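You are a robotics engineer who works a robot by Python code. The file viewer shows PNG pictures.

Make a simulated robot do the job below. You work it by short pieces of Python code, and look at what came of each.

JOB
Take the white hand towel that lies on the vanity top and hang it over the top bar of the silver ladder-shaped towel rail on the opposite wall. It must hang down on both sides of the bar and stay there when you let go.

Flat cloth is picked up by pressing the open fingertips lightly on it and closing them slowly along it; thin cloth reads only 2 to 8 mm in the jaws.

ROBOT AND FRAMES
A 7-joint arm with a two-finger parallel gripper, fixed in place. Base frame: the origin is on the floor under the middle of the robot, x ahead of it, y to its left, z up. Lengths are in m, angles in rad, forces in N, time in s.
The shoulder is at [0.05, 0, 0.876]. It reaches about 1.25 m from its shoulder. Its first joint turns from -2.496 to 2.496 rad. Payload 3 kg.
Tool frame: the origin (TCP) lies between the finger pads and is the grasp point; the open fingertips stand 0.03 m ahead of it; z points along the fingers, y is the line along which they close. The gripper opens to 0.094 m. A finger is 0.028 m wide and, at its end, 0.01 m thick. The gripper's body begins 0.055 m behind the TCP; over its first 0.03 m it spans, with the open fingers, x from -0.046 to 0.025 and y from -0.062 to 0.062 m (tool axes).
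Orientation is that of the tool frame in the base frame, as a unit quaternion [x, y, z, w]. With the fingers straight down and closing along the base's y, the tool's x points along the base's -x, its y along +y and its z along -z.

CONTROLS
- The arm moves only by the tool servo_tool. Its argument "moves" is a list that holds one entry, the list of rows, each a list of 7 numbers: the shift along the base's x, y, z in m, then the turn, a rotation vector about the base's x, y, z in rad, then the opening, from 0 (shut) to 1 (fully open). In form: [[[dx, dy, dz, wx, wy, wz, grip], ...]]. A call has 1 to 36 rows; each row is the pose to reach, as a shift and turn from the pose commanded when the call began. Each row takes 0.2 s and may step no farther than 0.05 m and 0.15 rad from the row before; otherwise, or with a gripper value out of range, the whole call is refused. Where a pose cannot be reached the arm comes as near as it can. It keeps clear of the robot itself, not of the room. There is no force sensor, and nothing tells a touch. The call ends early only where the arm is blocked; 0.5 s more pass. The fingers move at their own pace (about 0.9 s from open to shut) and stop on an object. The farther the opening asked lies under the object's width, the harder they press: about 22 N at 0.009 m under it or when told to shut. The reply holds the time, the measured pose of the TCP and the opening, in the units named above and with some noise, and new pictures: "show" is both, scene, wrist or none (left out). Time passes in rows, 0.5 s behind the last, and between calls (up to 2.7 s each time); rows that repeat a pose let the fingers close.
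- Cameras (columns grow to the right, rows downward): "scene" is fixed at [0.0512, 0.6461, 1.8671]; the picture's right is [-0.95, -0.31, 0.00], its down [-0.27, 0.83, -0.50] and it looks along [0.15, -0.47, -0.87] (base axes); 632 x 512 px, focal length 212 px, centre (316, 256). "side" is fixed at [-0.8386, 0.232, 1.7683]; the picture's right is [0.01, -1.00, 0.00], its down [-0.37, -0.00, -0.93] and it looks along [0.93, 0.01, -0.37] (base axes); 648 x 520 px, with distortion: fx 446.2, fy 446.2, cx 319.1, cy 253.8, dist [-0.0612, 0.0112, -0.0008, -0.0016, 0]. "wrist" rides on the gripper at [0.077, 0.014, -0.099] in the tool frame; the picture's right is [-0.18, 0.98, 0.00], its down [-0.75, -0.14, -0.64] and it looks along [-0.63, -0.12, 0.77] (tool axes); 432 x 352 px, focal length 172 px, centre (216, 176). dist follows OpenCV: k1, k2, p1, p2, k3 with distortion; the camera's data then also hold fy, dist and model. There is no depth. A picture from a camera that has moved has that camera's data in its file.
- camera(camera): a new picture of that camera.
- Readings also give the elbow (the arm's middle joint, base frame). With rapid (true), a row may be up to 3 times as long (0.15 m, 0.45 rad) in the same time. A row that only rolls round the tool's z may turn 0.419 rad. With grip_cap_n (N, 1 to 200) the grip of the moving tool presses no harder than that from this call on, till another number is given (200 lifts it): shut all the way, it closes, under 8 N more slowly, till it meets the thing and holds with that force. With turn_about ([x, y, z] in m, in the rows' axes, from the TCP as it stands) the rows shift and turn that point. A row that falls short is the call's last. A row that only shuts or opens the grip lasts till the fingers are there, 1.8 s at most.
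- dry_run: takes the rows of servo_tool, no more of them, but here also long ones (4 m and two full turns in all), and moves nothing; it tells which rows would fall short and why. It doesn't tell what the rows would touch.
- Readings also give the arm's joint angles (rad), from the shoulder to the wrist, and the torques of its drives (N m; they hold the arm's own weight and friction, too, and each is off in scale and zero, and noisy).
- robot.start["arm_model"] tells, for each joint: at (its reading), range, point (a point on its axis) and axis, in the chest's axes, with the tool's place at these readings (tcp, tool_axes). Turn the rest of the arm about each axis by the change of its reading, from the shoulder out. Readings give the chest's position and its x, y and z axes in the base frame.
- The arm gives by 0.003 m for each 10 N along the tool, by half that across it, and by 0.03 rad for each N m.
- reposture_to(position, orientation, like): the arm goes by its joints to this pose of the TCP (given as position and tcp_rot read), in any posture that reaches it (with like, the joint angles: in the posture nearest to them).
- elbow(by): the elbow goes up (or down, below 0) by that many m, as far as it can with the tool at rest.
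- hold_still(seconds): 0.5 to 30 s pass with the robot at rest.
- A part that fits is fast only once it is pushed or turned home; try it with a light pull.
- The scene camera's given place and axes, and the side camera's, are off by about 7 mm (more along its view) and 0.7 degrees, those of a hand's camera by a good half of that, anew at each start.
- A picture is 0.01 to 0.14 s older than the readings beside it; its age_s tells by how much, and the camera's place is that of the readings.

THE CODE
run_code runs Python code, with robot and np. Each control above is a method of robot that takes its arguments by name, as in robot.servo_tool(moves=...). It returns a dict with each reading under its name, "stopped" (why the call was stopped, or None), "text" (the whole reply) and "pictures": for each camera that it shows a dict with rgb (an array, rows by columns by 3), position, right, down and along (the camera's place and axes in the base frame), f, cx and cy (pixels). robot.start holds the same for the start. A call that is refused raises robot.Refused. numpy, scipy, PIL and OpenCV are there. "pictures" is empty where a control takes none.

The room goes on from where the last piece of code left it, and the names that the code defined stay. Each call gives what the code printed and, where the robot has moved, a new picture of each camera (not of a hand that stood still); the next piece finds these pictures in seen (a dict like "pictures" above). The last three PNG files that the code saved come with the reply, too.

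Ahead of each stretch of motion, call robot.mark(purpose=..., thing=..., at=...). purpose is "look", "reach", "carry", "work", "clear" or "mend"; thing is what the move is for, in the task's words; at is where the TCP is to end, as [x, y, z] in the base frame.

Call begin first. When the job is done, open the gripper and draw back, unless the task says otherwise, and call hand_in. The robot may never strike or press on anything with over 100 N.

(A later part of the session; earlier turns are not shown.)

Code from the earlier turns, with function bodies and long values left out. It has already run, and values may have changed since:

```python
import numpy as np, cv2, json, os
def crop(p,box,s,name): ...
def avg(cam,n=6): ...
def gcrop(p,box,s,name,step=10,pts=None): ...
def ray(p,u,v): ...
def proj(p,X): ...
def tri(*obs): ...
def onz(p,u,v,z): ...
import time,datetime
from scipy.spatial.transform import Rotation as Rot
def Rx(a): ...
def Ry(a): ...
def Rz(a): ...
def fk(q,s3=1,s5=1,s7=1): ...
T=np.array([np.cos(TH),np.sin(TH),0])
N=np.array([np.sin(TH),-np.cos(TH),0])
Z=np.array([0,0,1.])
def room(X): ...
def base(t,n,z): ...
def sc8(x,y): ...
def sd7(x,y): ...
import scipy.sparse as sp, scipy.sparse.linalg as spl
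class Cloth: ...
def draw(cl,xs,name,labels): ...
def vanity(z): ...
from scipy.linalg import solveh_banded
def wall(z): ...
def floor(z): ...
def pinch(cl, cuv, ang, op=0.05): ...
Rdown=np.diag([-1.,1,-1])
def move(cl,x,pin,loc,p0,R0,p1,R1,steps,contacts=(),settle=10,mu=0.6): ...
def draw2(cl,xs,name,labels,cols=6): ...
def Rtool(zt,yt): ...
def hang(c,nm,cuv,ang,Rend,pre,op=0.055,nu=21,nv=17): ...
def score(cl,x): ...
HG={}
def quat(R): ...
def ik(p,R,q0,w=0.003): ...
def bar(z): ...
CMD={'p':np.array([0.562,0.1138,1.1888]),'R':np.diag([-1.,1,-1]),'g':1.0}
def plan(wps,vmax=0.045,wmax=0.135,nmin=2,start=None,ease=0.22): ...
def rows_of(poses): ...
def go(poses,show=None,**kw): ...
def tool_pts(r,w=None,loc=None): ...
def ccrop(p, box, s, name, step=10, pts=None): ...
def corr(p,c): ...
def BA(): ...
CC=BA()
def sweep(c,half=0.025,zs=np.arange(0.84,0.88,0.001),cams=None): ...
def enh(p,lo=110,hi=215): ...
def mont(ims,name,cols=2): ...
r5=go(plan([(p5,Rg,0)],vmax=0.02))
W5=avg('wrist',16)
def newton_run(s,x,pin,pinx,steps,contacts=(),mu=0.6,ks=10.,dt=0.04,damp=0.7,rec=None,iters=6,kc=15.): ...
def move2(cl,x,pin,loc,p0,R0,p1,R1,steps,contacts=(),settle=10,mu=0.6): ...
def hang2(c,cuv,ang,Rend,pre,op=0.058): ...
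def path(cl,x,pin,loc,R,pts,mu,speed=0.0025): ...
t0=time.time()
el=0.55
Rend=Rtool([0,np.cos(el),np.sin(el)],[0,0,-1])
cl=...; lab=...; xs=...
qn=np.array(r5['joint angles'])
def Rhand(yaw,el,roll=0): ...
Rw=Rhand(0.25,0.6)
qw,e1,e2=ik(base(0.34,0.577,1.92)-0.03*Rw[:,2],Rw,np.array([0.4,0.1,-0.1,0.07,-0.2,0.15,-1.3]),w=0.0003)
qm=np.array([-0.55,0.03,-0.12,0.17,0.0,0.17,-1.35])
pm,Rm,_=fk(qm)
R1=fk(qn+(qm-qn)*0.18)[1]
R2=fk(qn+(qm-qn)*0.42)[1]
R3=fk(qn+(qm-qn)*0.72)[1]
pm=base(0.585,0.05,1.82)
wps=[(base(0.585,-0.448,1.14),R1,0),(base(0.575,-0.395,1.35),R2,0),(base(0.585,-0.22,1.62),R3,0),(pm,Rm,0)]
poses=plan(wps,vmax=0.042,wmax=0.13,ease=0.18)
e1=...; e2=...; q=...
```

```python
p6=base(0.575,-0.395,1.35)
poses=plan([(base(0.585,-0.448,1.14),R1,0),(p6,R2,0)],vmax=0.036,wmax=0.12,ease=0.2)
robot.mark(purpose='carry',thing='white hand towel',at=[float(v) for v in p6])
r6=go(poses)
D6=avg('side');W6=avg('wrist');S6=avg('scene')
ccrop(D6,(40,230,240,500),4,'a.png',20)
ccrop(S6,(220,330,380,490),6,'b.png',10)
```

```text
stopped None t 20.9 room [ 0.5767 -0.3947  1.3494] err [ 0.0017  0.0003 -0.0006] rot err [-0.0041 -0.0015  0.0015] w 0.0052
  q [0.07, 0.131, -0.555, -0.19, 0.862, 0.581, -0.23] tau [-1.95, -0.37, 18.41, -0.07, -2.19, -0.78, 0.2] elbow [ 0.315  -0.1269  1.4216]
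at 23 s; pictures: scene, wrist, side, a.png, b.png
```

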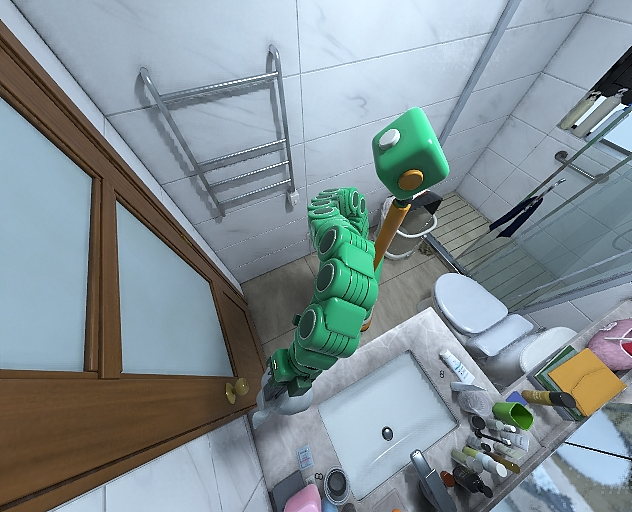

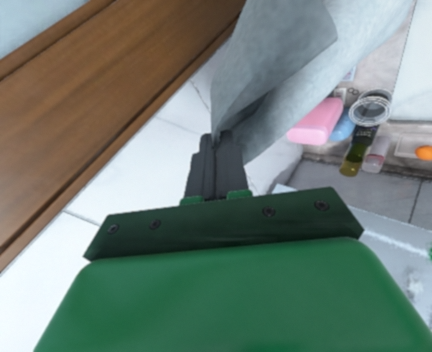

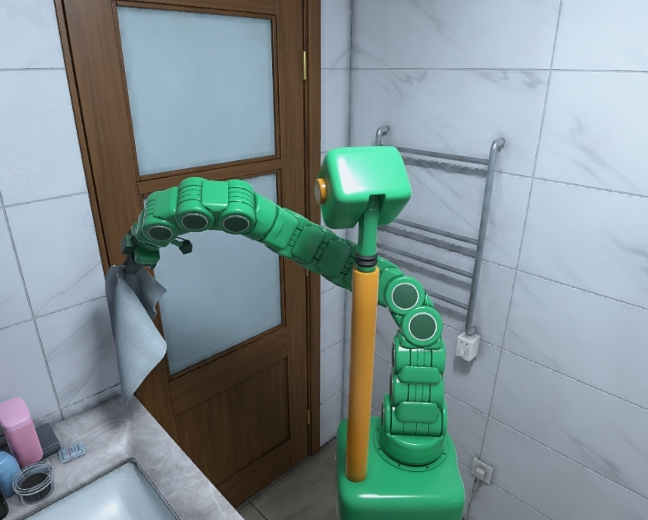

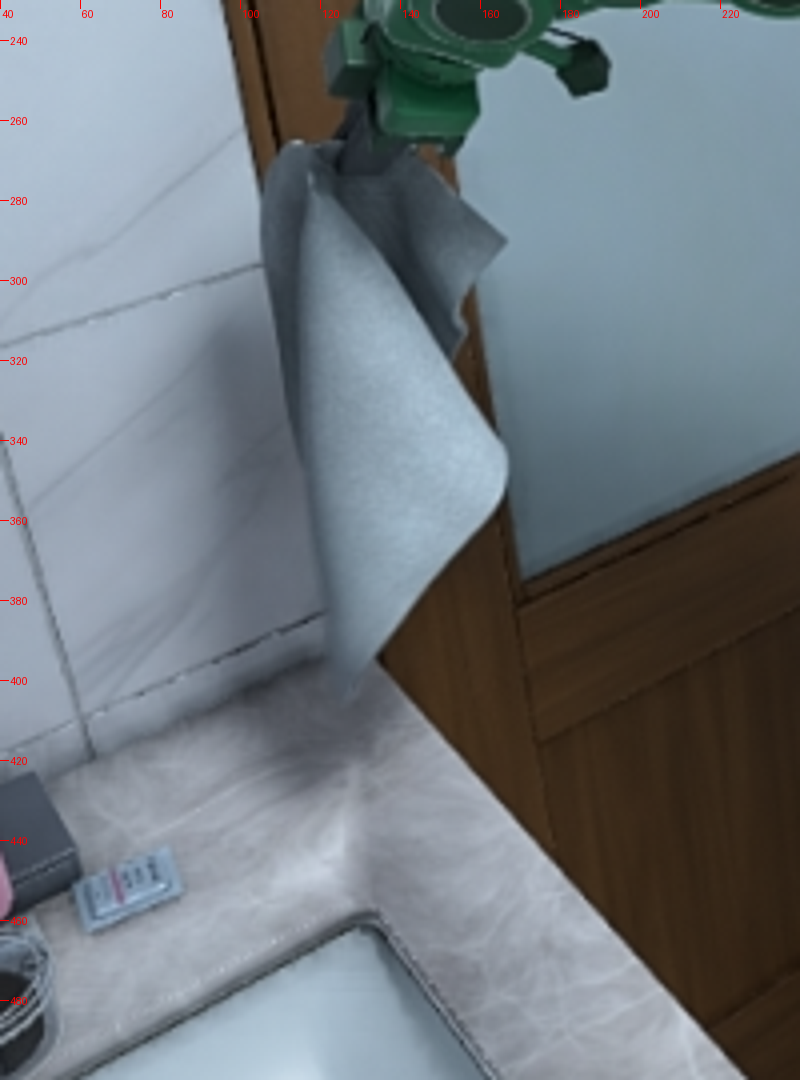

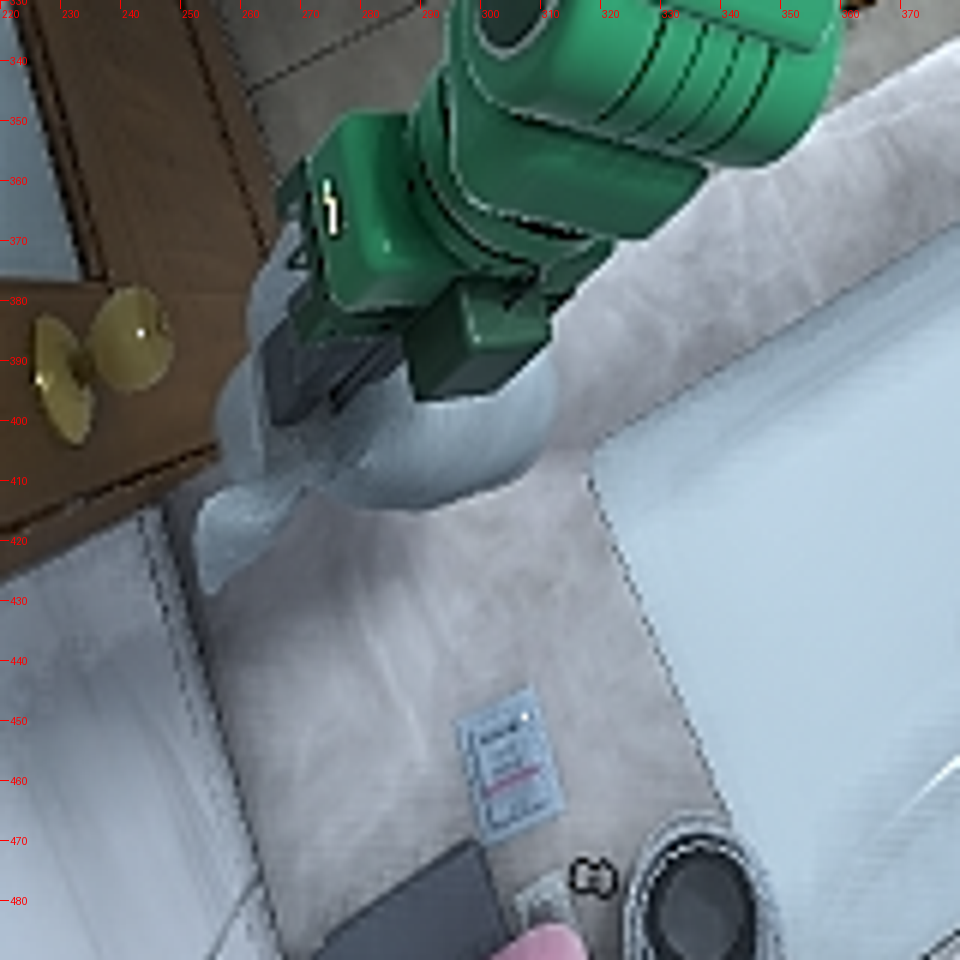

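```python
d6=corr(D6,CC[1]);s6=corr(S6,CC[0]);w6=corr(W6,CC[2])
tip=np.array(r6['position'])+0.03*CMD['R'][:,2];print('fingertip',room(tip))
def along(p,uv,zs):
    return np.array([room(onz(p,*uv,z)) for z in zs])
print(along(d6,(126,405),[0.9,0.94,0.98,1.02]))
for a in [(254.5,429),(253,415)]:
    print(a,along(s6,a,[0.95,1.05,1.15,1.25]),proj(d6,[onz(s6,*a,z) for z in [0.95,1.05,1.15,1.25]]))
print('bulge',tri((d6,(166,348)),(s6,(310,393))),room(tri((d6,(166,348)),(s6,(310,393)))[0]))
print('Dtop',room(tri((d6,(166.5,290.5)),(w6,(338,38)))[0]),tri((d6,(166.5,290.5)),(w6,(338,38)))[1])
ccrop(enh(D6,60,200),(90,250,190,420),7,'a.png',10)
ccrop(W6,(150,0,432,220),4,'b.png',20)
```

```text
fingertip [ 0.5973 -0.3992  1.3281]
[[ 0.6624 -0.4529  0.9   ]
 [ 0.6122 -0.4669  0.94  ]
 [ 0.5619 -0.481   0.98  ]
 [ 0.5117 -0.4951  1.02  ]]
(254.5, 429) [[ 0.7481 -0.4544  0.95  ]
 [ 0.7206 -0.4507  1.05  ]
 [ 0.693  -0.4469  1.15  ]
 [ 0.6654 -0.4431  1.25  ]] [[110.4978 377.0058]
 [109.0695 351.6604]
 [107.5893 323.878 ]
 [106.0663 293.3317]]
(253, 415) [[ 0.7403 -0.4153  0.95  ]
 [ 0.7136 -0.4158  1.05  ]
 [ 0.6868 -0.4163  1.15  ]
 [ 0.6601 -0.4168  1.25  ]] [[124.6884 372.5887]
 [122.3254 347.8611]
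 [119.8097 320.7061]
 [117.135  290.7884]]
bulge (array([0.0683, 0.6528, 1.1399]), [0.0347, 0.0347]) [ 0.5121 -0.4107  1.1399]
Dtop [ 0.5164 -0.3529  1.2831] [0.0048, 0.0048]
at 23 s; pictures: a.png, b.png
```

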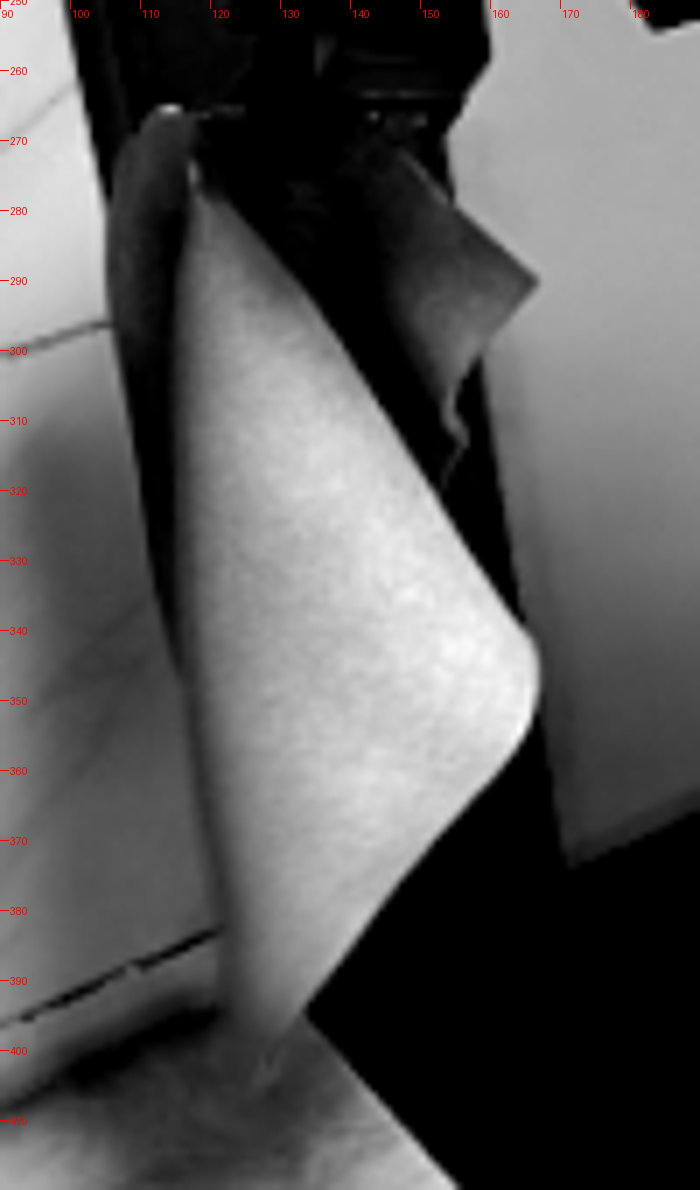

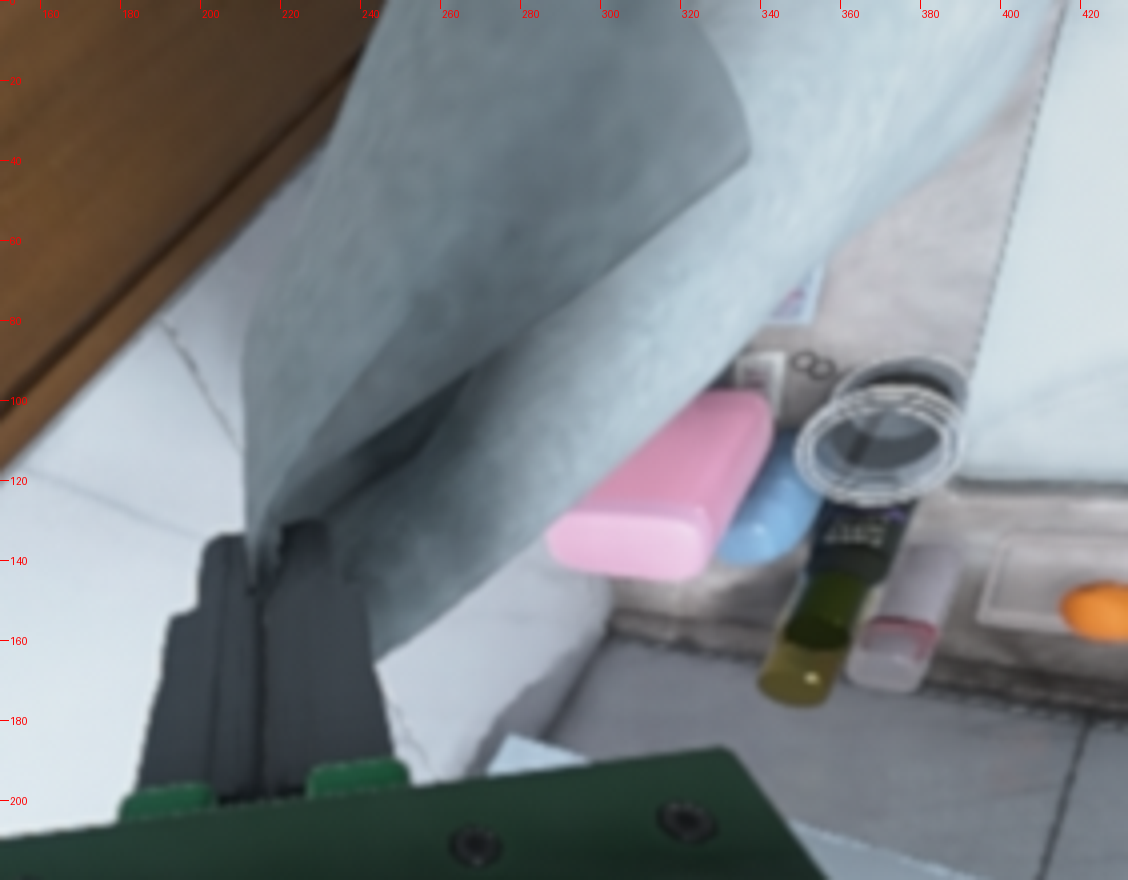

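```python
Rw=Rhand(0.3,0.62)
p7=base(0.385,0.40,1.945)
wps=[(base(0.585,-0.22,1.62),R3,0),(base(0.565,0.05,1.83),Rm,0),(p7,Rw,0)]
poses=plan(wps,vmax=0.045,wmax=0.135,ease=0.2);print(len(poses))
q=np.array(r6['joint angles'])
for p,R,g in poses[::3]+[poses[-1]]:
    q,e1,e2=ik(p,R,q);pts=room(fk(q)[2]);print(room(p),room(R[:,2]),q,round(e1,4),'max t',round(pts[:,0].max(),3))
print(robot.dry_run(moves=[rows_of(poses)])['text'])
Rw2=Rhand(0.3,0.7)
for tt,zz in [(0.32,1.94),(0.32,1.96),(0.35,1.94)]:
    print(tt,zz,robot.dry_run(moves=[rows_of(poses+[(base(tt,0.572,zz)-0.03*Rw2[:,2],Rw2,0)])])['text'])
```

```text
31
[ 0.5751 -0.3933  1.3531] [ 0.6914 -0.1459 -0.7076] [ 0.0806  0.1317 -0.554  -0.1952  0.8629  0.5835 -0.2248] 0.0 max t 0.575
[ 0.5768 -0.3677  1.3992] [ 0.7565 -0.1213 -0.6426] [ 0.1162  0.129  -0.5226 -0.2117  0.8424  0.5927 -0.257 ] 0.0 max t 0.577
[ 0.5804 -0.3098  1.4974] [ 0.874  -0.0701 -0.4809] [ 0.1769  0.1255 -0.456  -0.2331  0.7864  0.5961 -0.3574] 0.0 max t 0.58
[ 0.5844 -0.2337  1.6038] [ 0.9628 -0.0241 -0.2693] [ 0.2469  0.1317 -0.3915 -0.2468  0.7094  0.5728 -0.5101] 0.0 max t 0.584
[ 0.5872 -0.1427  1.6978] [ 0.9987 -0.0013 -0.0506] [ 0.3152  0.1541 -0.342  -0.2551  0.6373  0.5244 -0.6966] 0.0 max t 0.587
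[ 0.5819 -0.0391  1.7775] [0.9883 0.0424 0.1465] [ 0.3584  0.1777 -0.2954 -0.2493  0.578   0.4675 -0.9016] 0.0 max t 0.582
[0.5583 0.0725 1.8412] [0.9354 0.1809 0.3037] [ 0.4113  0.1852 -0.252  -0.2325  0.4938  0.4249 -1.0671] 0.0 max t 0.558
[0.5114 0.1856 1.8871] [0.7985 0.4313 0.4199] [ 0.52    0.1751 -0.2322 -0.2121  0.3126  0.4048 -1.1362] 0.0 max t 0.511
[0.4505 0.295  1.9194] [0.5473 0.6649 0.5083] [ 0.6285  0.1584 -0.2324 -0.1729  0.0435  0.3772 -1.1412] 0.0 max t 0.451
[0.4016 0.3738 1.9388] [0.318  0.7626 0.5634] [ 0.6066  0.1437 -0.222  -0.1092 -0.2435  0.3276 -1.1027] 0.0 max t 0.402
[0.385 0.4   1.945] [0.2405 0.7775 0.581 ] [ 0.5152  0.1404 -0.2014 -0.0745 -0.4094  0.3002 -1.0773] 0.0 max t 0.385
[0.385 0.4   1.945] [0.2405 0.7775 0.581 ] [ 0.515   0.1404 -0.2014 -0.0745 -0.4095  0.3002 -1.0773] 0.0 max t 0.385
every row is in reach
0.32 1.94 every row is in reach
0.32 1.96 every row is in reach
0.35 1.94 every row is in reach
at 23 s; pictures: scene, wrist, side
```

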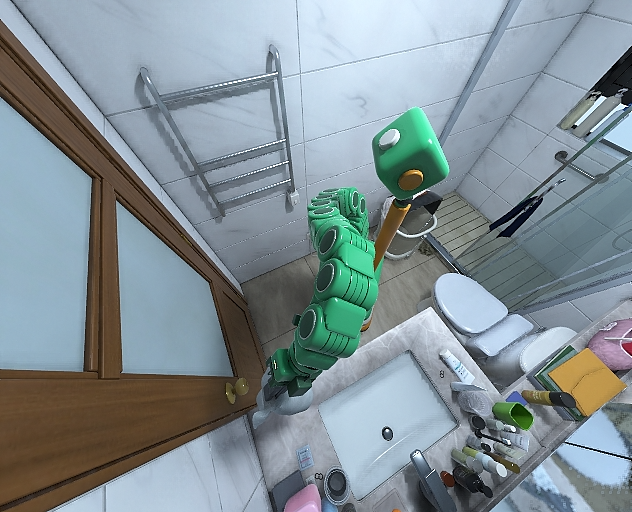

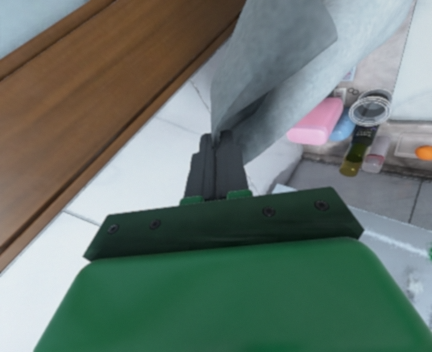

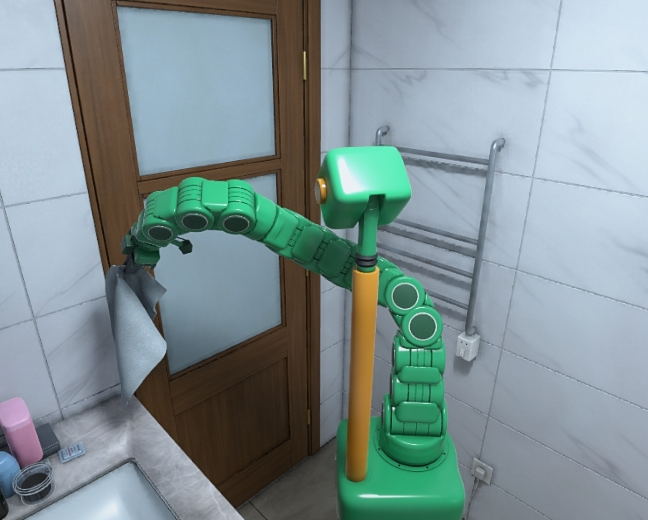

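```python
robot.mark(purpose='carry',thing='white hand towel',at=[float(v) for v in p7])
r7=go(poses)
D7=avg('side');W7=avg('wrist');S7=avg('scene')
ccrop(D7,(330,0,530,200),5,'a.png',10)
ccrop(S7,(110,0,330,170),5,'b.png',10)
```

```text
stopped None t 30.2 room [0.3833 0.4004 1.9439] err [-0.0017  0.0004 -0.0011] rot err [0.0055 0.0005 0.0037] w 0.0051
  q [0.469, 0.103, -0.188, -0.007, -0.45, 0.255, -0.998] tau [-0.96, -16.5, 6.28, 0.26, -1.16, -1.98, 0.09] elbow [0.2109 0.1502 1.5656]
at 33 s; pictures: scene, wrist, side, a.png, b.png
```

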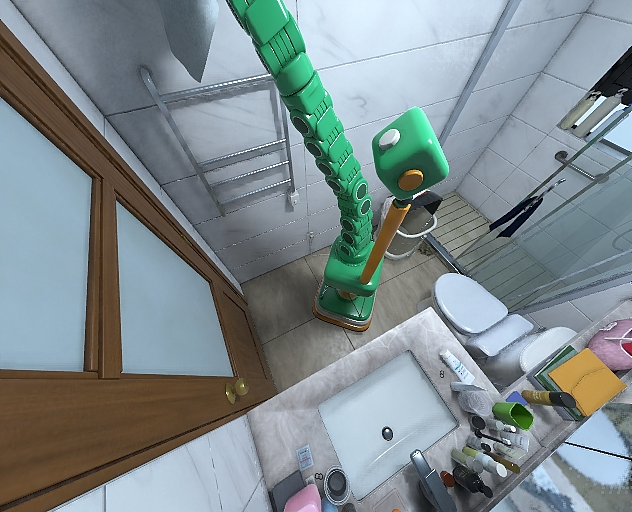

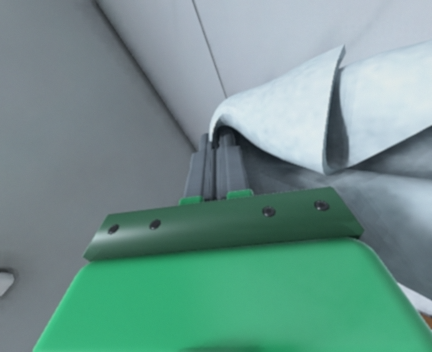

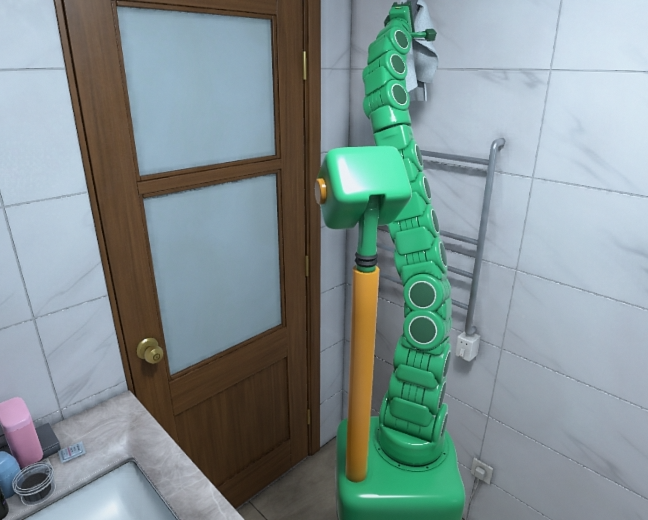

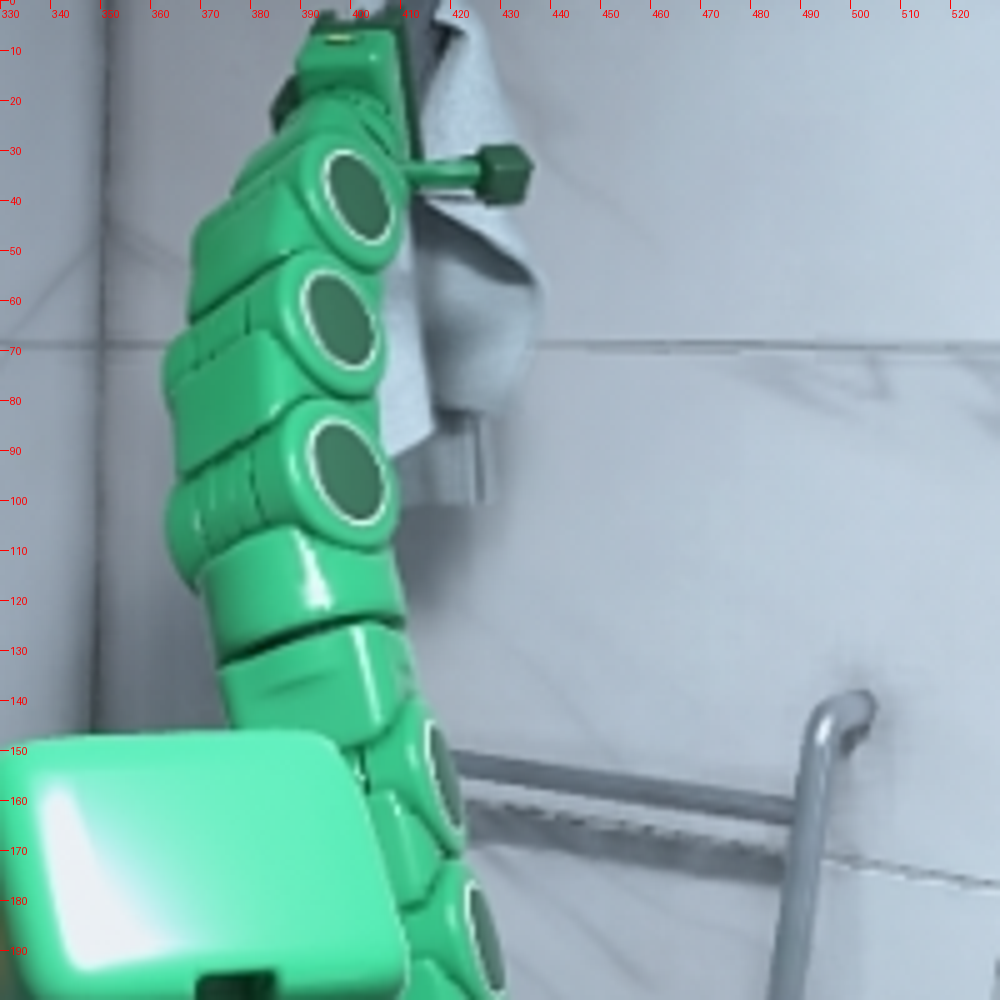

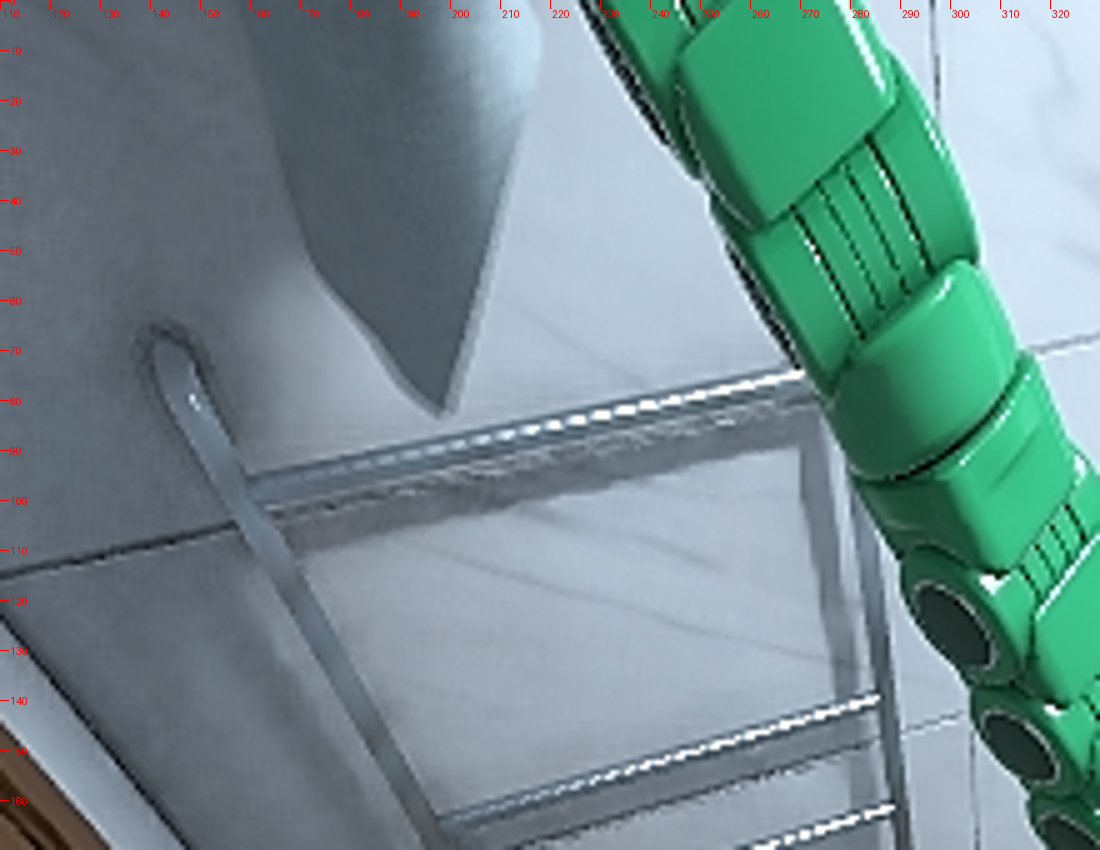

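```python
d7=corr(D7,CC[1]);s7=corr(S7,CC[0]);w7=corr(W7,CC[2])
tip=np.array(r7['position'])+0.03*CMD['R'][:,2];print('fingertip',room(tip))
zs=[1.56,1.58,1.6,1.62]
P=np.array([onz(s7,198.5,83,z) for z in zs]);print(room(P),np.linalg.norm(P-tip,axis=1),proj(d7,P))
zs=[1.62,1.65,1.68,1.71]
P=np.array([onz(s7,172,53,z) for z in zs]);print(room(P),np.linalg.norm(P-tip,axis=1),proj(d7,P))
zs=[1.7,1.73,1.76]
P=np.array([onz(s7,218,10,z) for z in zs]);print(room(P),np.linalg.norm(P-tip,axis=1),proj(d7,P))
def onn(p,u,v,n):
    o,d=ray(p,u,v);return o+d*(n-o@N)/(d@N)
for uv in [(427,101),(437,60),(417,86)]:
    P=np.array([onn(d7,*uv,n) for n in (0.36,0.42,0.48)]);print(uv,room(P),np.linalg.norm(P-tip,axis=1),proj(s7,P))
D7=avg('side',16);S7=avg('scene',16)
ccrop(enh(D7,90,210),(390,0,460,130),9,'a.png',10)
ccrop(enh(S7,70,170),(140,0,240,100),10,'b.png',10)
ccrop(W7,(0,0,432,352),3,'c.png',20)
```

```text
fingertip [0.3905 0.4237 1.9613]
[[0.4553 0.4862 1.56  ]
 [0.4579 0.4276 1.58  ]
 [0.4604 0.3689 1.6   ]
 [0.463  0.3103 1.62  ]] [0.4113 0.3873 0.3721 0.3669] [[401.1875 140.8634]
 [390.1472 136.134 ]
 [378.3894 131.1113]
 [365.8455 125.7688]]
[[0.4932 0.5548 1.62  ]
 [0.4934 0.4374 1.65  ]
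 [0.4936 0.32   1.68  ]
 [0.4937 0.2026 1.71  ]] [0.3798 0.3282 0.3171 0.3503] [[405.0979 120.0273]
 [384.3594 112.6472]
 [360.8657 104.3437]
 [334.0613  94.9438]]
[[0.3283 0.5171 1.7   ]
 [0.3578 0.3508 1.73  ]
 [0.3874 0.1845 1.76  ]] [0.2844 0.2447 0.3127] [[444.0307  98.0503]
 [405.048   88.0493]
 [359.0506  76.4762]]
(427, 101) [[0.288  0.36   1.6979]
 [0.3263 0.42   1.6942]
 [0.3645 0.48   1.6906]] [0.2898 0.2747 0.2777] [[249.1501  24.4647]
 [228.6628  22.2016]
 [209.6568  20.1021]]
(437, 60) [[0.267  0.36   1.8036]
 [0.3041 0.42   1.8057]
 [0.3413 0.48   1.8078]] [0.2102 0.178  0.1708] [[245.1426 -47.7647]
 [220.6474 -51.686 ]
 [197.8049 -55.3427]]
(417, 86) [[0.3244 0.36   1.7363]
 [0.3646 0.42   1.7348]
 [0.4048 0.48   1.7332]] [0.243  0.2281 0.2354] [[230.006    3.2279]
 [207.5053   0.448 ]
 [186.5841  -2.1367]]
at 34 s; pictures: a.png, b.png, c.png
```

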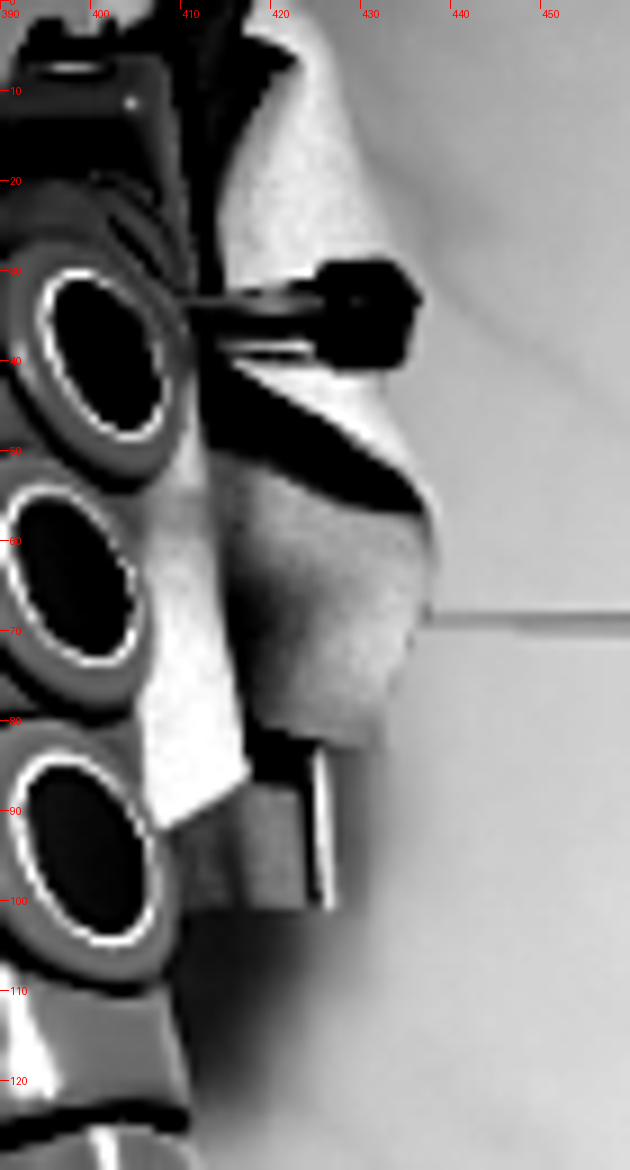

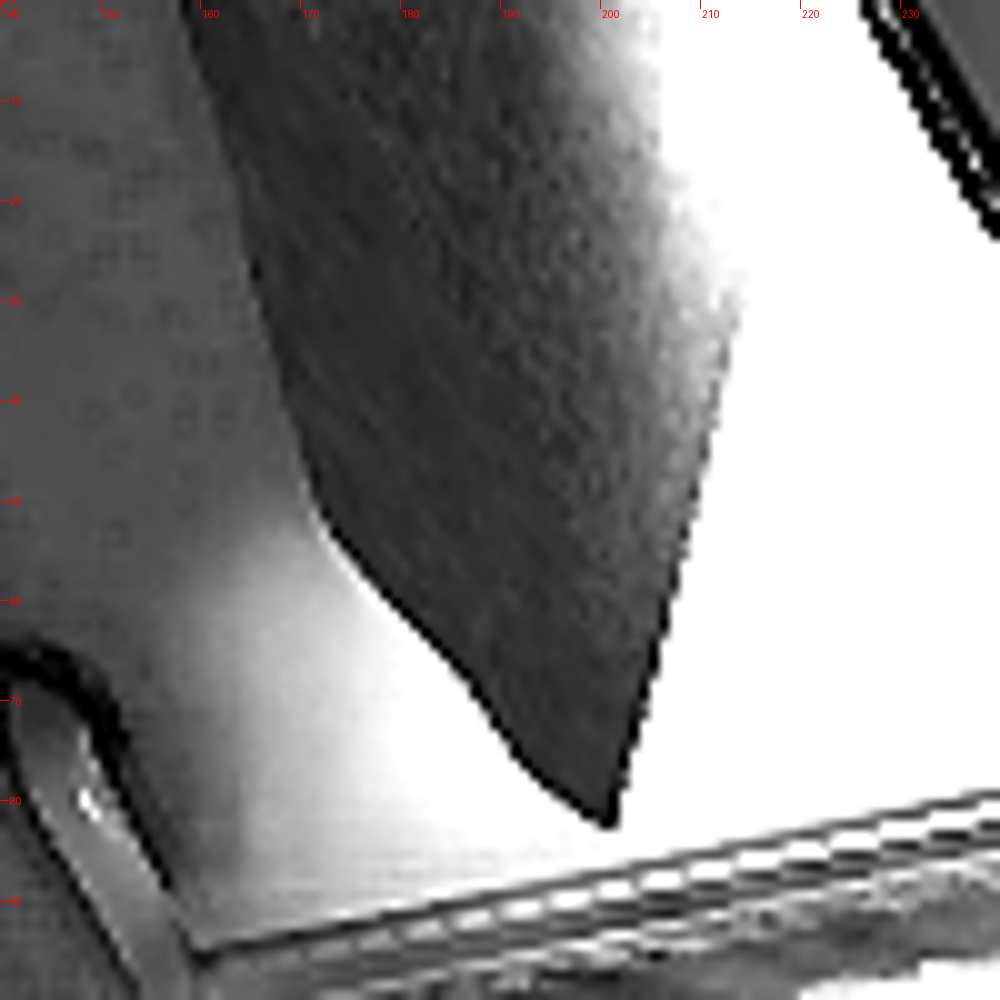

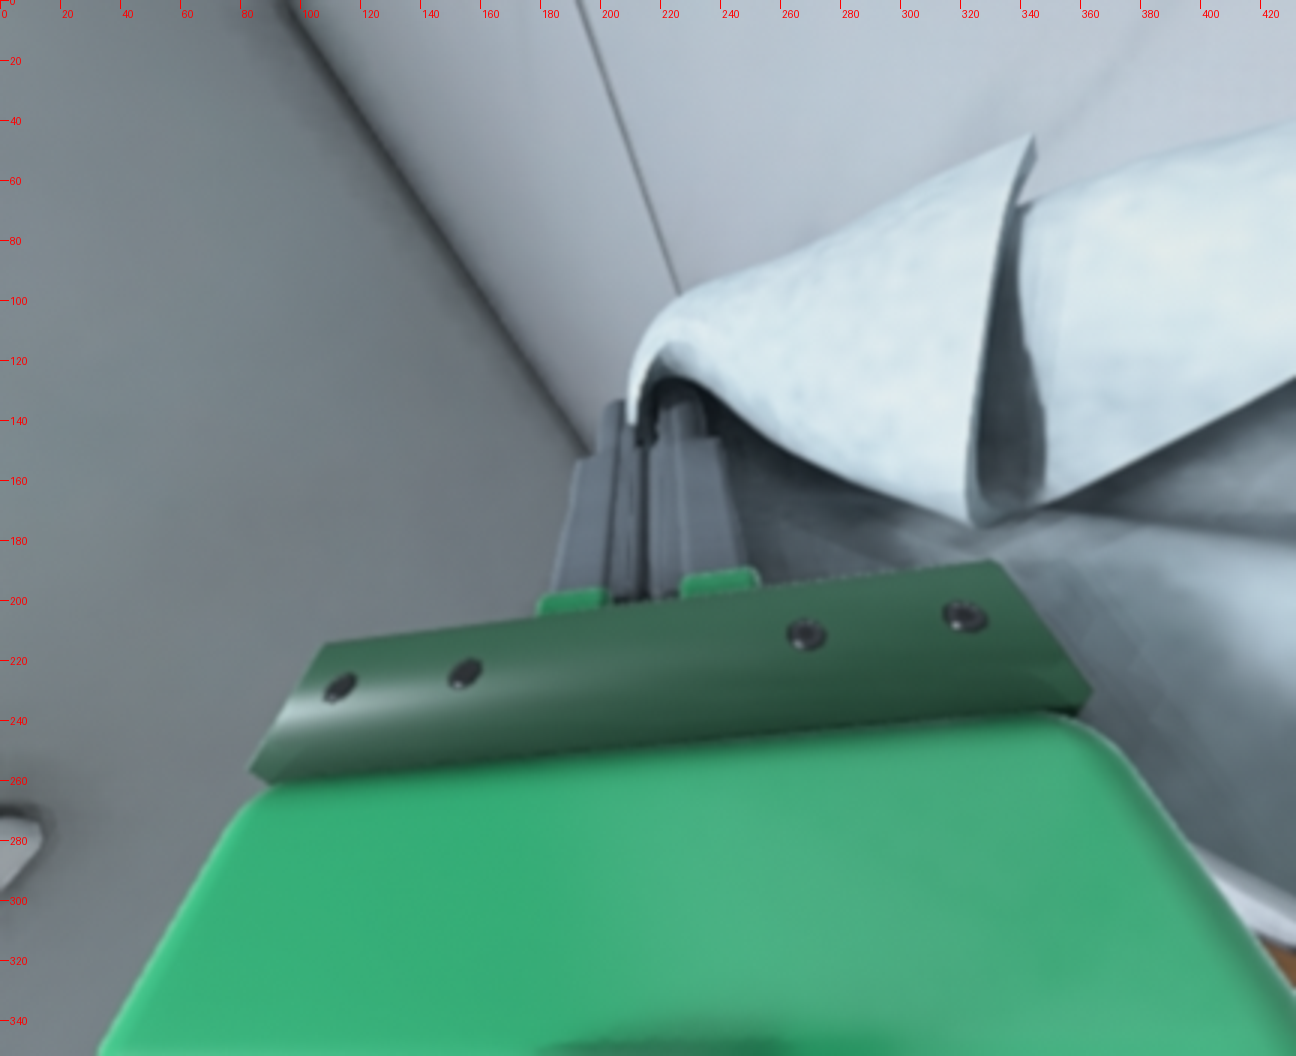

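```python
def boxd(z,c,h,r=0.004):
    q=np.abs(z-c)-h;o=np.maximum(q,0);d=np.linalg.norm(o,axis=1);n=o*np.sign(z-c)/np.maximum(d,1e-9)[:,None]
    ins=d<1e-9;k=q.argmax(1);n[ins]=0;n[ins,k[ins]]=np.sign((z-c)[ins,k[ins]]);d=np.where(ins,q.max(1),d)
    return d-r,n
BOX=[(np.array([0,0,-0.125]),np.array([0.024,0.05,0.04])),(np.array([0.077,0.014,-0.132]),np.array([0.013,0.013,0.013])),(np.array([0,0,-0.06]),np.array([0.013,0.016,0.03])),(np.array([0,0,-0.22]),np.array([0.04,0.04,0.06]))]
def sim(s,x,pin,loc,poses,env=(),mu=0.6,ks=25.,dt=0.02,damp=0.8,iters=7,kc=2.,hand=True):
    n=s.n;M=s.m/9.81/dt**2;v=np.zeros_like(x);ev=1e-4
    if not hasattr(s,'pre'):
        Q3=sp.kron(s.Q,sp.eye(3)).tocoo();E=s.E;ar=np.arange(3);ii=np.arange(n)
        def blk(i,j): return (3*i[:,None,None]+ar[None,:,None]+0*ar[None,None,:]).ravel(),(3*j[:,None,None]+ar[None,None,:]+0*ar[None,:,None]).ravel()
        rc=[blk(E[:,0],E[:,0]),blk(E[:,1],E[:,1]),blk(E[:,0],E[:,1]),blk(E[:,1],E[:,0]),blk(ii,ii),(Q3.row,Q3.col)]
        r=np.concatenate([a for a,b in rc]);c=np.concatenate([b for a,b in rc]);low=r>=c
        s.pre=(Q3.data,low,(r-c).max()+1,((r-c)*3*n+c)[low])
    Qd,low,bw,lin=s.pre;I=np.eye(3);k2=kc/0.002
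    for p,R in poses:
        W=np.zeros(n);px=np.zeros_like(x)
        if len(pin): W[pin]=200;px[pin]=p+loc@R.T
        def hnd(z):
            L=(z-p)@R;D=[boxd(L,*b) for b in BOX];d=np.array([a for a,b in D]);k=d.argmin(0);nn=np.array([b for a,b in D])[k,np.arange(n)]
            d=d.min(0);d[pin]=1;return d,nn@R.T
        cs=list(env)+([hnd] if hand else []);y=x+damp*v;y[:,2]-=9.81*dt*dt;fr=[]
        for f in cs:
            d,nr=f(x);lam=np.minimum(0.5*k2*np.maximum(-d,0)**2,0.01)*(0 if f is hnd else mu);fr.append(lam)
            fr[-1]=(lam,I-nr[:,:,None]*nr[:,None,:])
        def eg(z,hess=False):
            d=s.D@z;l=np.linalg.norm(d,axis=1);Qz=s.Q@z
            e=0.5*np.sum(M[:,None]*(z-y)**2)+0.5*ks*np.sum((l-s.l0)**2)+0.5*np.sum(z*Qz)+0.5*np.sum(W[:,None]*(z-px)**2)
            g=M[:,None]*(z-y)+ks*s.D.T@(d*(1-s.l0/l)[:,None])+Qz+W[:,None]*(z-px);Hd=(M+W)[:,None,None]*I
            for f,(lam,P) in zip(cs,fr):
                dd,nr=f(z);pp=np.maximum(-dd,0);e+=k2/6*np.sum(pp**3);g=g-0.5*k2*(pp*pp)[:,None]*nr
                u=np.einsum('nij,nj->ni',P,z-x);un=np.sqrt(np.sum(u*u,1)+ev**2);e+=np.sum(lam*un);g=g+(lam/un)[:,None]*u
                if hess: Hd=Hd+(k2*pp)[:,None,None]*nr[:,:,None]*nr[:,None,:]+(lam/un)[:,None,None]*P
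            if not hess: return e
            u=d/l[:,None];uu=u[:,:,None]*u[:,None,:];He=ks*(uu+np.maximum(1-s.l0/l,0)[:,None,None]*(I-uu))
            return e,g,np.bincount(lin,np.concatenate([He.ravel(),He.ravel(),-He.ravel(),-He.ravel(),Hd.ravel(),Qd])[low],bw*3*n).reshape(bw,3*n)
        z=x+np.clip(damp*v,-0.003,0.003) if env else x+damp*v
        for it in range(iters):
            e,g,ab=eg(z,True);dz=-solveh_banded(ab,g.ravel(),lower=True,check_finite=False).reshape(-1,3);st=min(1,0.005/abs(dz).max()) if env else 1
            while st>0.005 and eg(z+st*dz)>e: st*=0.5
            z=z+st*dz
            if abs(dz).max()<4e-5: break
        v=z-x;x=z
    return x
def seg(p0,R0,p1,R1,n,settle=10):
    rv=Rot.from_matrix(R1@R0.T).as_rotvec();p0=np.array(p0,float);p1=np.array(p1,float)
    u=np.r_[np.arange(1,n+1)/n,np.ones(settle)];u=u*u*(3-2*u)
    return [(p0+(p1-p0)*k,Rot.from_rotvec(rv*k).as_matrix()@R0) for k in u]
def Rs(yaw,el,roll=0):  # sim axes: x = -t (right), y = n, z up
    return Rtool([-np.sin(yaw)*np.cos(el),np.cos(yaw)*np.cos(el),np.sin(el)],[0,0,-1])@Rz(roll)
t0=time.time();xs=[];lab=[];H0={}
for c in (0.02,0.025,0.03):
    cl=Cloth(Lu=0.44,Lv=0.28,c=c,nu=29,nv=19)
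    x,pin,loc=pinch(cl,np.array([0.11,-0.0933]),np.pi/2,op=0.062)
    R0=Rs(0.3,-np.pi/2+1e-3);x=x@(R0@Rdown.T).T;O=np.zeros(3)
    x=sim(cl,x,pin,loc,seg(O,R0,O,R0,1,40),dt=0.04,damp=0.6,hand=False)
    x=sim(cl,x,pin,loc,seg(O,R0,O,Rs(0.3,0.62),40,30),dt=0.04,damp=0.6)
    H0[c]=(cl,x,pin,loc);xs.append(x+[0,-0.1,0.33]);lab.append(f'c {c}')
    print(c,'B_lower',x[cl.idx[-1,-1]],'D_lower',x[cl.idx[-1,0]],'B_top',x[cl.idx[0,-1]],'D_top',x[cl.idx[0,0]],x.min(0),x.max(0))
draw2(cl,xs,'a.png',lab,3);print(time.time()-t0)
```

```text
0.02 B_lower [ 0.0412 -0.0282 -0.3943] D_lower [ 0.0225  0.0528 -0.3183] B_top [ 0.0335  0.0352 -0.2308] D_top [-0.0486  0.0553 -0.0778] [-0.0681 -0.06   -0.3943] [0.0727 0.0892 0.0103]
0.025 B_lower [ 0.0217  0.0702 -0.3928] D_lower [-0.0352  0.0775 -0.316 ] B_top [-0.0432  0.0052 -0.2339] D_top [-0.0119  0.0503 -0.0909] [-0.0783 -0.0818 -0.3928] [0.0671 0.0775 0.0108]
0.03 B_lower [ 0.0524  0.0312 -0.3932] D_lower [-0.0731  0.0622 -0.3116] B_top [-0.0244  0.0865 -0.2206] D_top [ 0.08    0.0561 -0.0384] [-0.1087 -0.0509 -0.3932] [0.0908 0.1075 0.0088]
14.062309503555298
at 34 s; pictures: a.png
```

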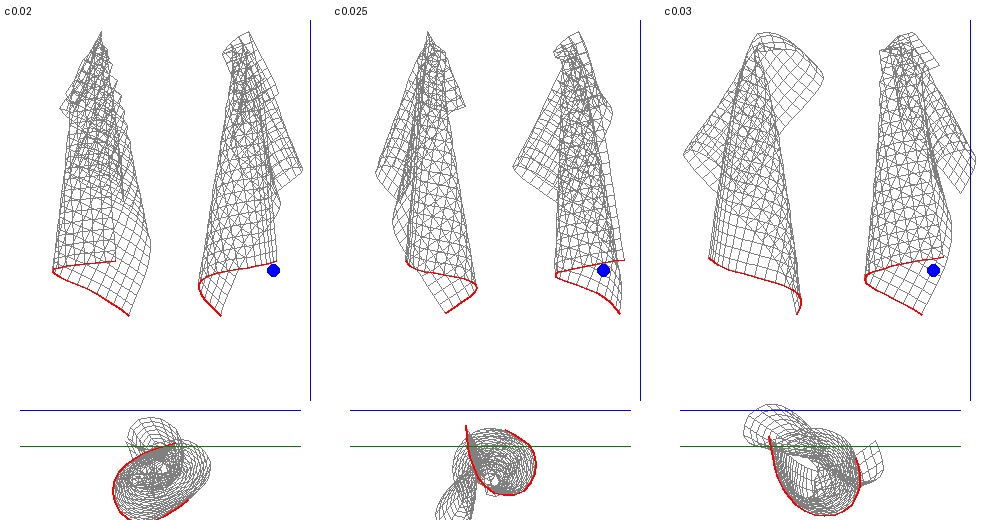

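```python
t0=time.time();xs=[];lab=[];O=np.zeros(3)
def az(v): return int(np.degrees(np.arctan2(v[0],v[1])))
for c in (0.02,0.025,0.03):
    cl,x,pin,loc=H0[c];R0=Rs(0.3,0.62);out=[]
    for k,(el,ro) in enumerate([(0.5,0.8),(0.45,1.6),(0.5,2.2),(0.62,2.7),(0.65,3.14)]):
        R1=Rs(0.3,el,ro);x=sim(cl,x,pin,loc,seg(O,R0,O,R1,12,14),dt=0.04,damp=0.6);R0=R1
        m=x[cl.idx[-1]].mean(0)
        out.append((ro,az(x[cl.idx[-1,-1]]-m),az(x[cl.idx[-1,0]]-m)))
        if k in(1,3,4): xs.append(x+[0,-0.1,0.33]);lab.append(f'c {c} roll {ro}')
    x0=H0[c][1];m=x0[cl.idx[-1]].mean(0);print(c,(0,az(x0[cl.idx[-1,-1]]-m),az(x0[cl.idx[-1,0]]-m)),out)
draw2(cl,xs,'a.png',lab,5);print(time.time()-t0)
```

```text
0.02 (0, 104, 33) [(0.8, 95, 22), (1.6, 81, 3), (2.2, 86, 4), (2.7, 99, 14), (3.14, 105, 19)]
0.025 (0, 4, -45) [(0.8, -13, -64), (1.6, -50, -106), (2.2, -63, -120), (2.7, -74, -126), (3.14, -68, -117)]
0.03 (0, 55, -43) [(0.8, 1, -60), (1.6, -64, -101), (2.2, -90, -125), (2.7, -98, -131), (3.14, -98, -132)]
12.275917768478394
at 34 s; pictures: a.png
```

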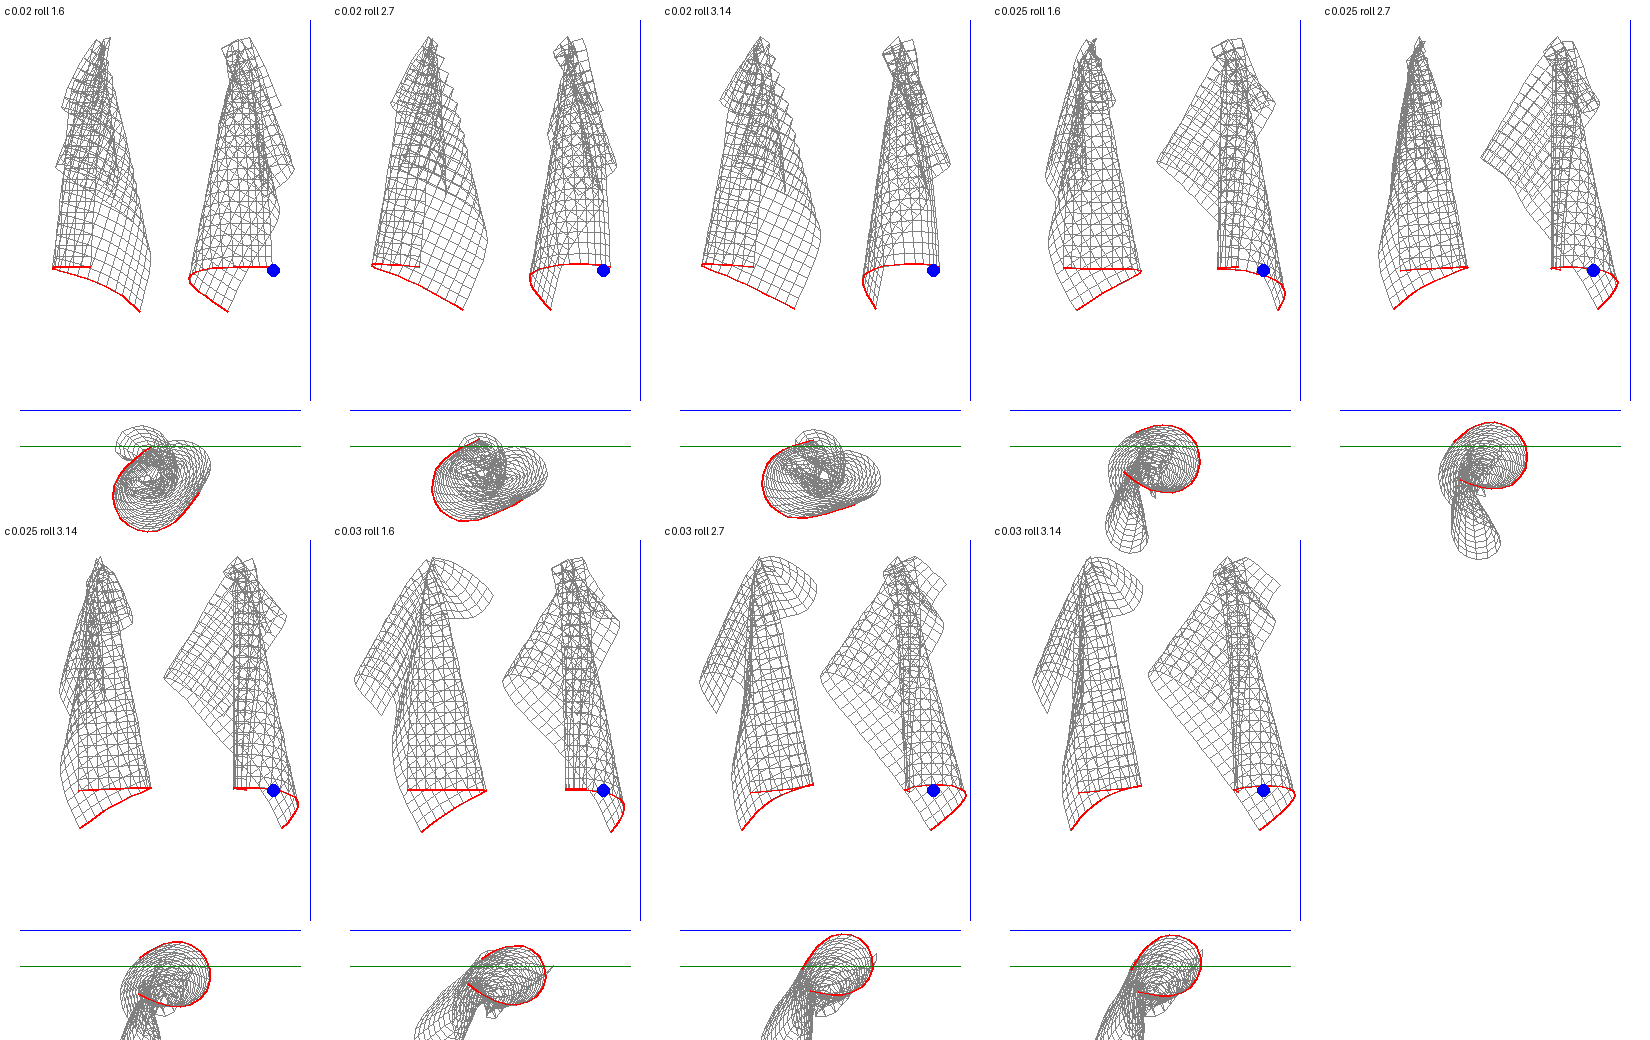

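```python
t0=time.time();xs=[];lab=[]
cl,x0,pin,loc=H0[0.02];R0=Rs(0.3,0.62);R1=Rs(0.2,0.7)
for mu in (0.3,0.8):
    p0=np.array([0.2,-0.13,0.43]);x=x0+p0;p1=np.array([0.2,-0.02,0.43])
    x=sim(cl,x,pin,loc,seg(p0,R0,p1,R1,45,15),env=[wall,bar],mu=mu);xs.append(x-[0.2,0,0.08]);lab.append(f'mu {mu} at wall')
    print(mu,0,x[cl.idx[-1,-1]]-[0.2,0,0],x[cl.idx[-1,0]]-[0.2,0,0])
    for k in range(4):
        p2=p1+[-0.07,0,0];x=sim(cl,x,pin,loc,seg(p1,R1,p2,R1,35,5),env=[wall,bar],mu=mu);p1=p2
        print(mu,k+1,x[cl.idx[-1,-1]]-[p1[0],0,0],x[cl.idx[-1,0]]-[p1[0],0,0]);xs.append(x-[p1[0],0,0.08]);lab.append(f'mu {mu} drag {0.07*(k+1):.2f}')
draw2(cl,xs,'a.png',lab,5);print(time.time()-t0)
```

```text
0.3 0 [ 0.0412 -0.0589  0.0375] [ 0.0409 -0.0027  0.1127]
0.3 1 [ 0.0635 -0.0564  0.0403] [ 0.0722 -0.0032  0.1188]
0.3 2 [ 0.063  -0.0569  0.0403] [ 0.0731 -0.0033  0.119 ]
0.3 3 [ 0.063  -0.0569  0.0403] [ 0.0731 -0.0033  0.119 ]
0.3 4 [ 0.063  -0.0569  0.0403] [ 0.0731 -0.0033  0.119 ]
0.8 0 [ 0.0406 -0.0591  0.0375] [ 0.0404 -0.0027  0.1129]
0.8 1 [ 0.063  -0.0569  0.0406] [ 0.0835 -0.0047  0.1214]
0.8 2 [ 0.0616 -0.0611  0.0412] [ 0.0867 -0.0086  0.122 ]
0.8 3 [ 0.0598 -0.0663  0.0413] [ 0.0906 -0.012   0.1231]
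0.8 4 [ 0.0584 -0.0686  0.0413] [ 0.0929 -0.0146  0.1238]
12.070725440979004
at 34 s; pictures: a.png
```

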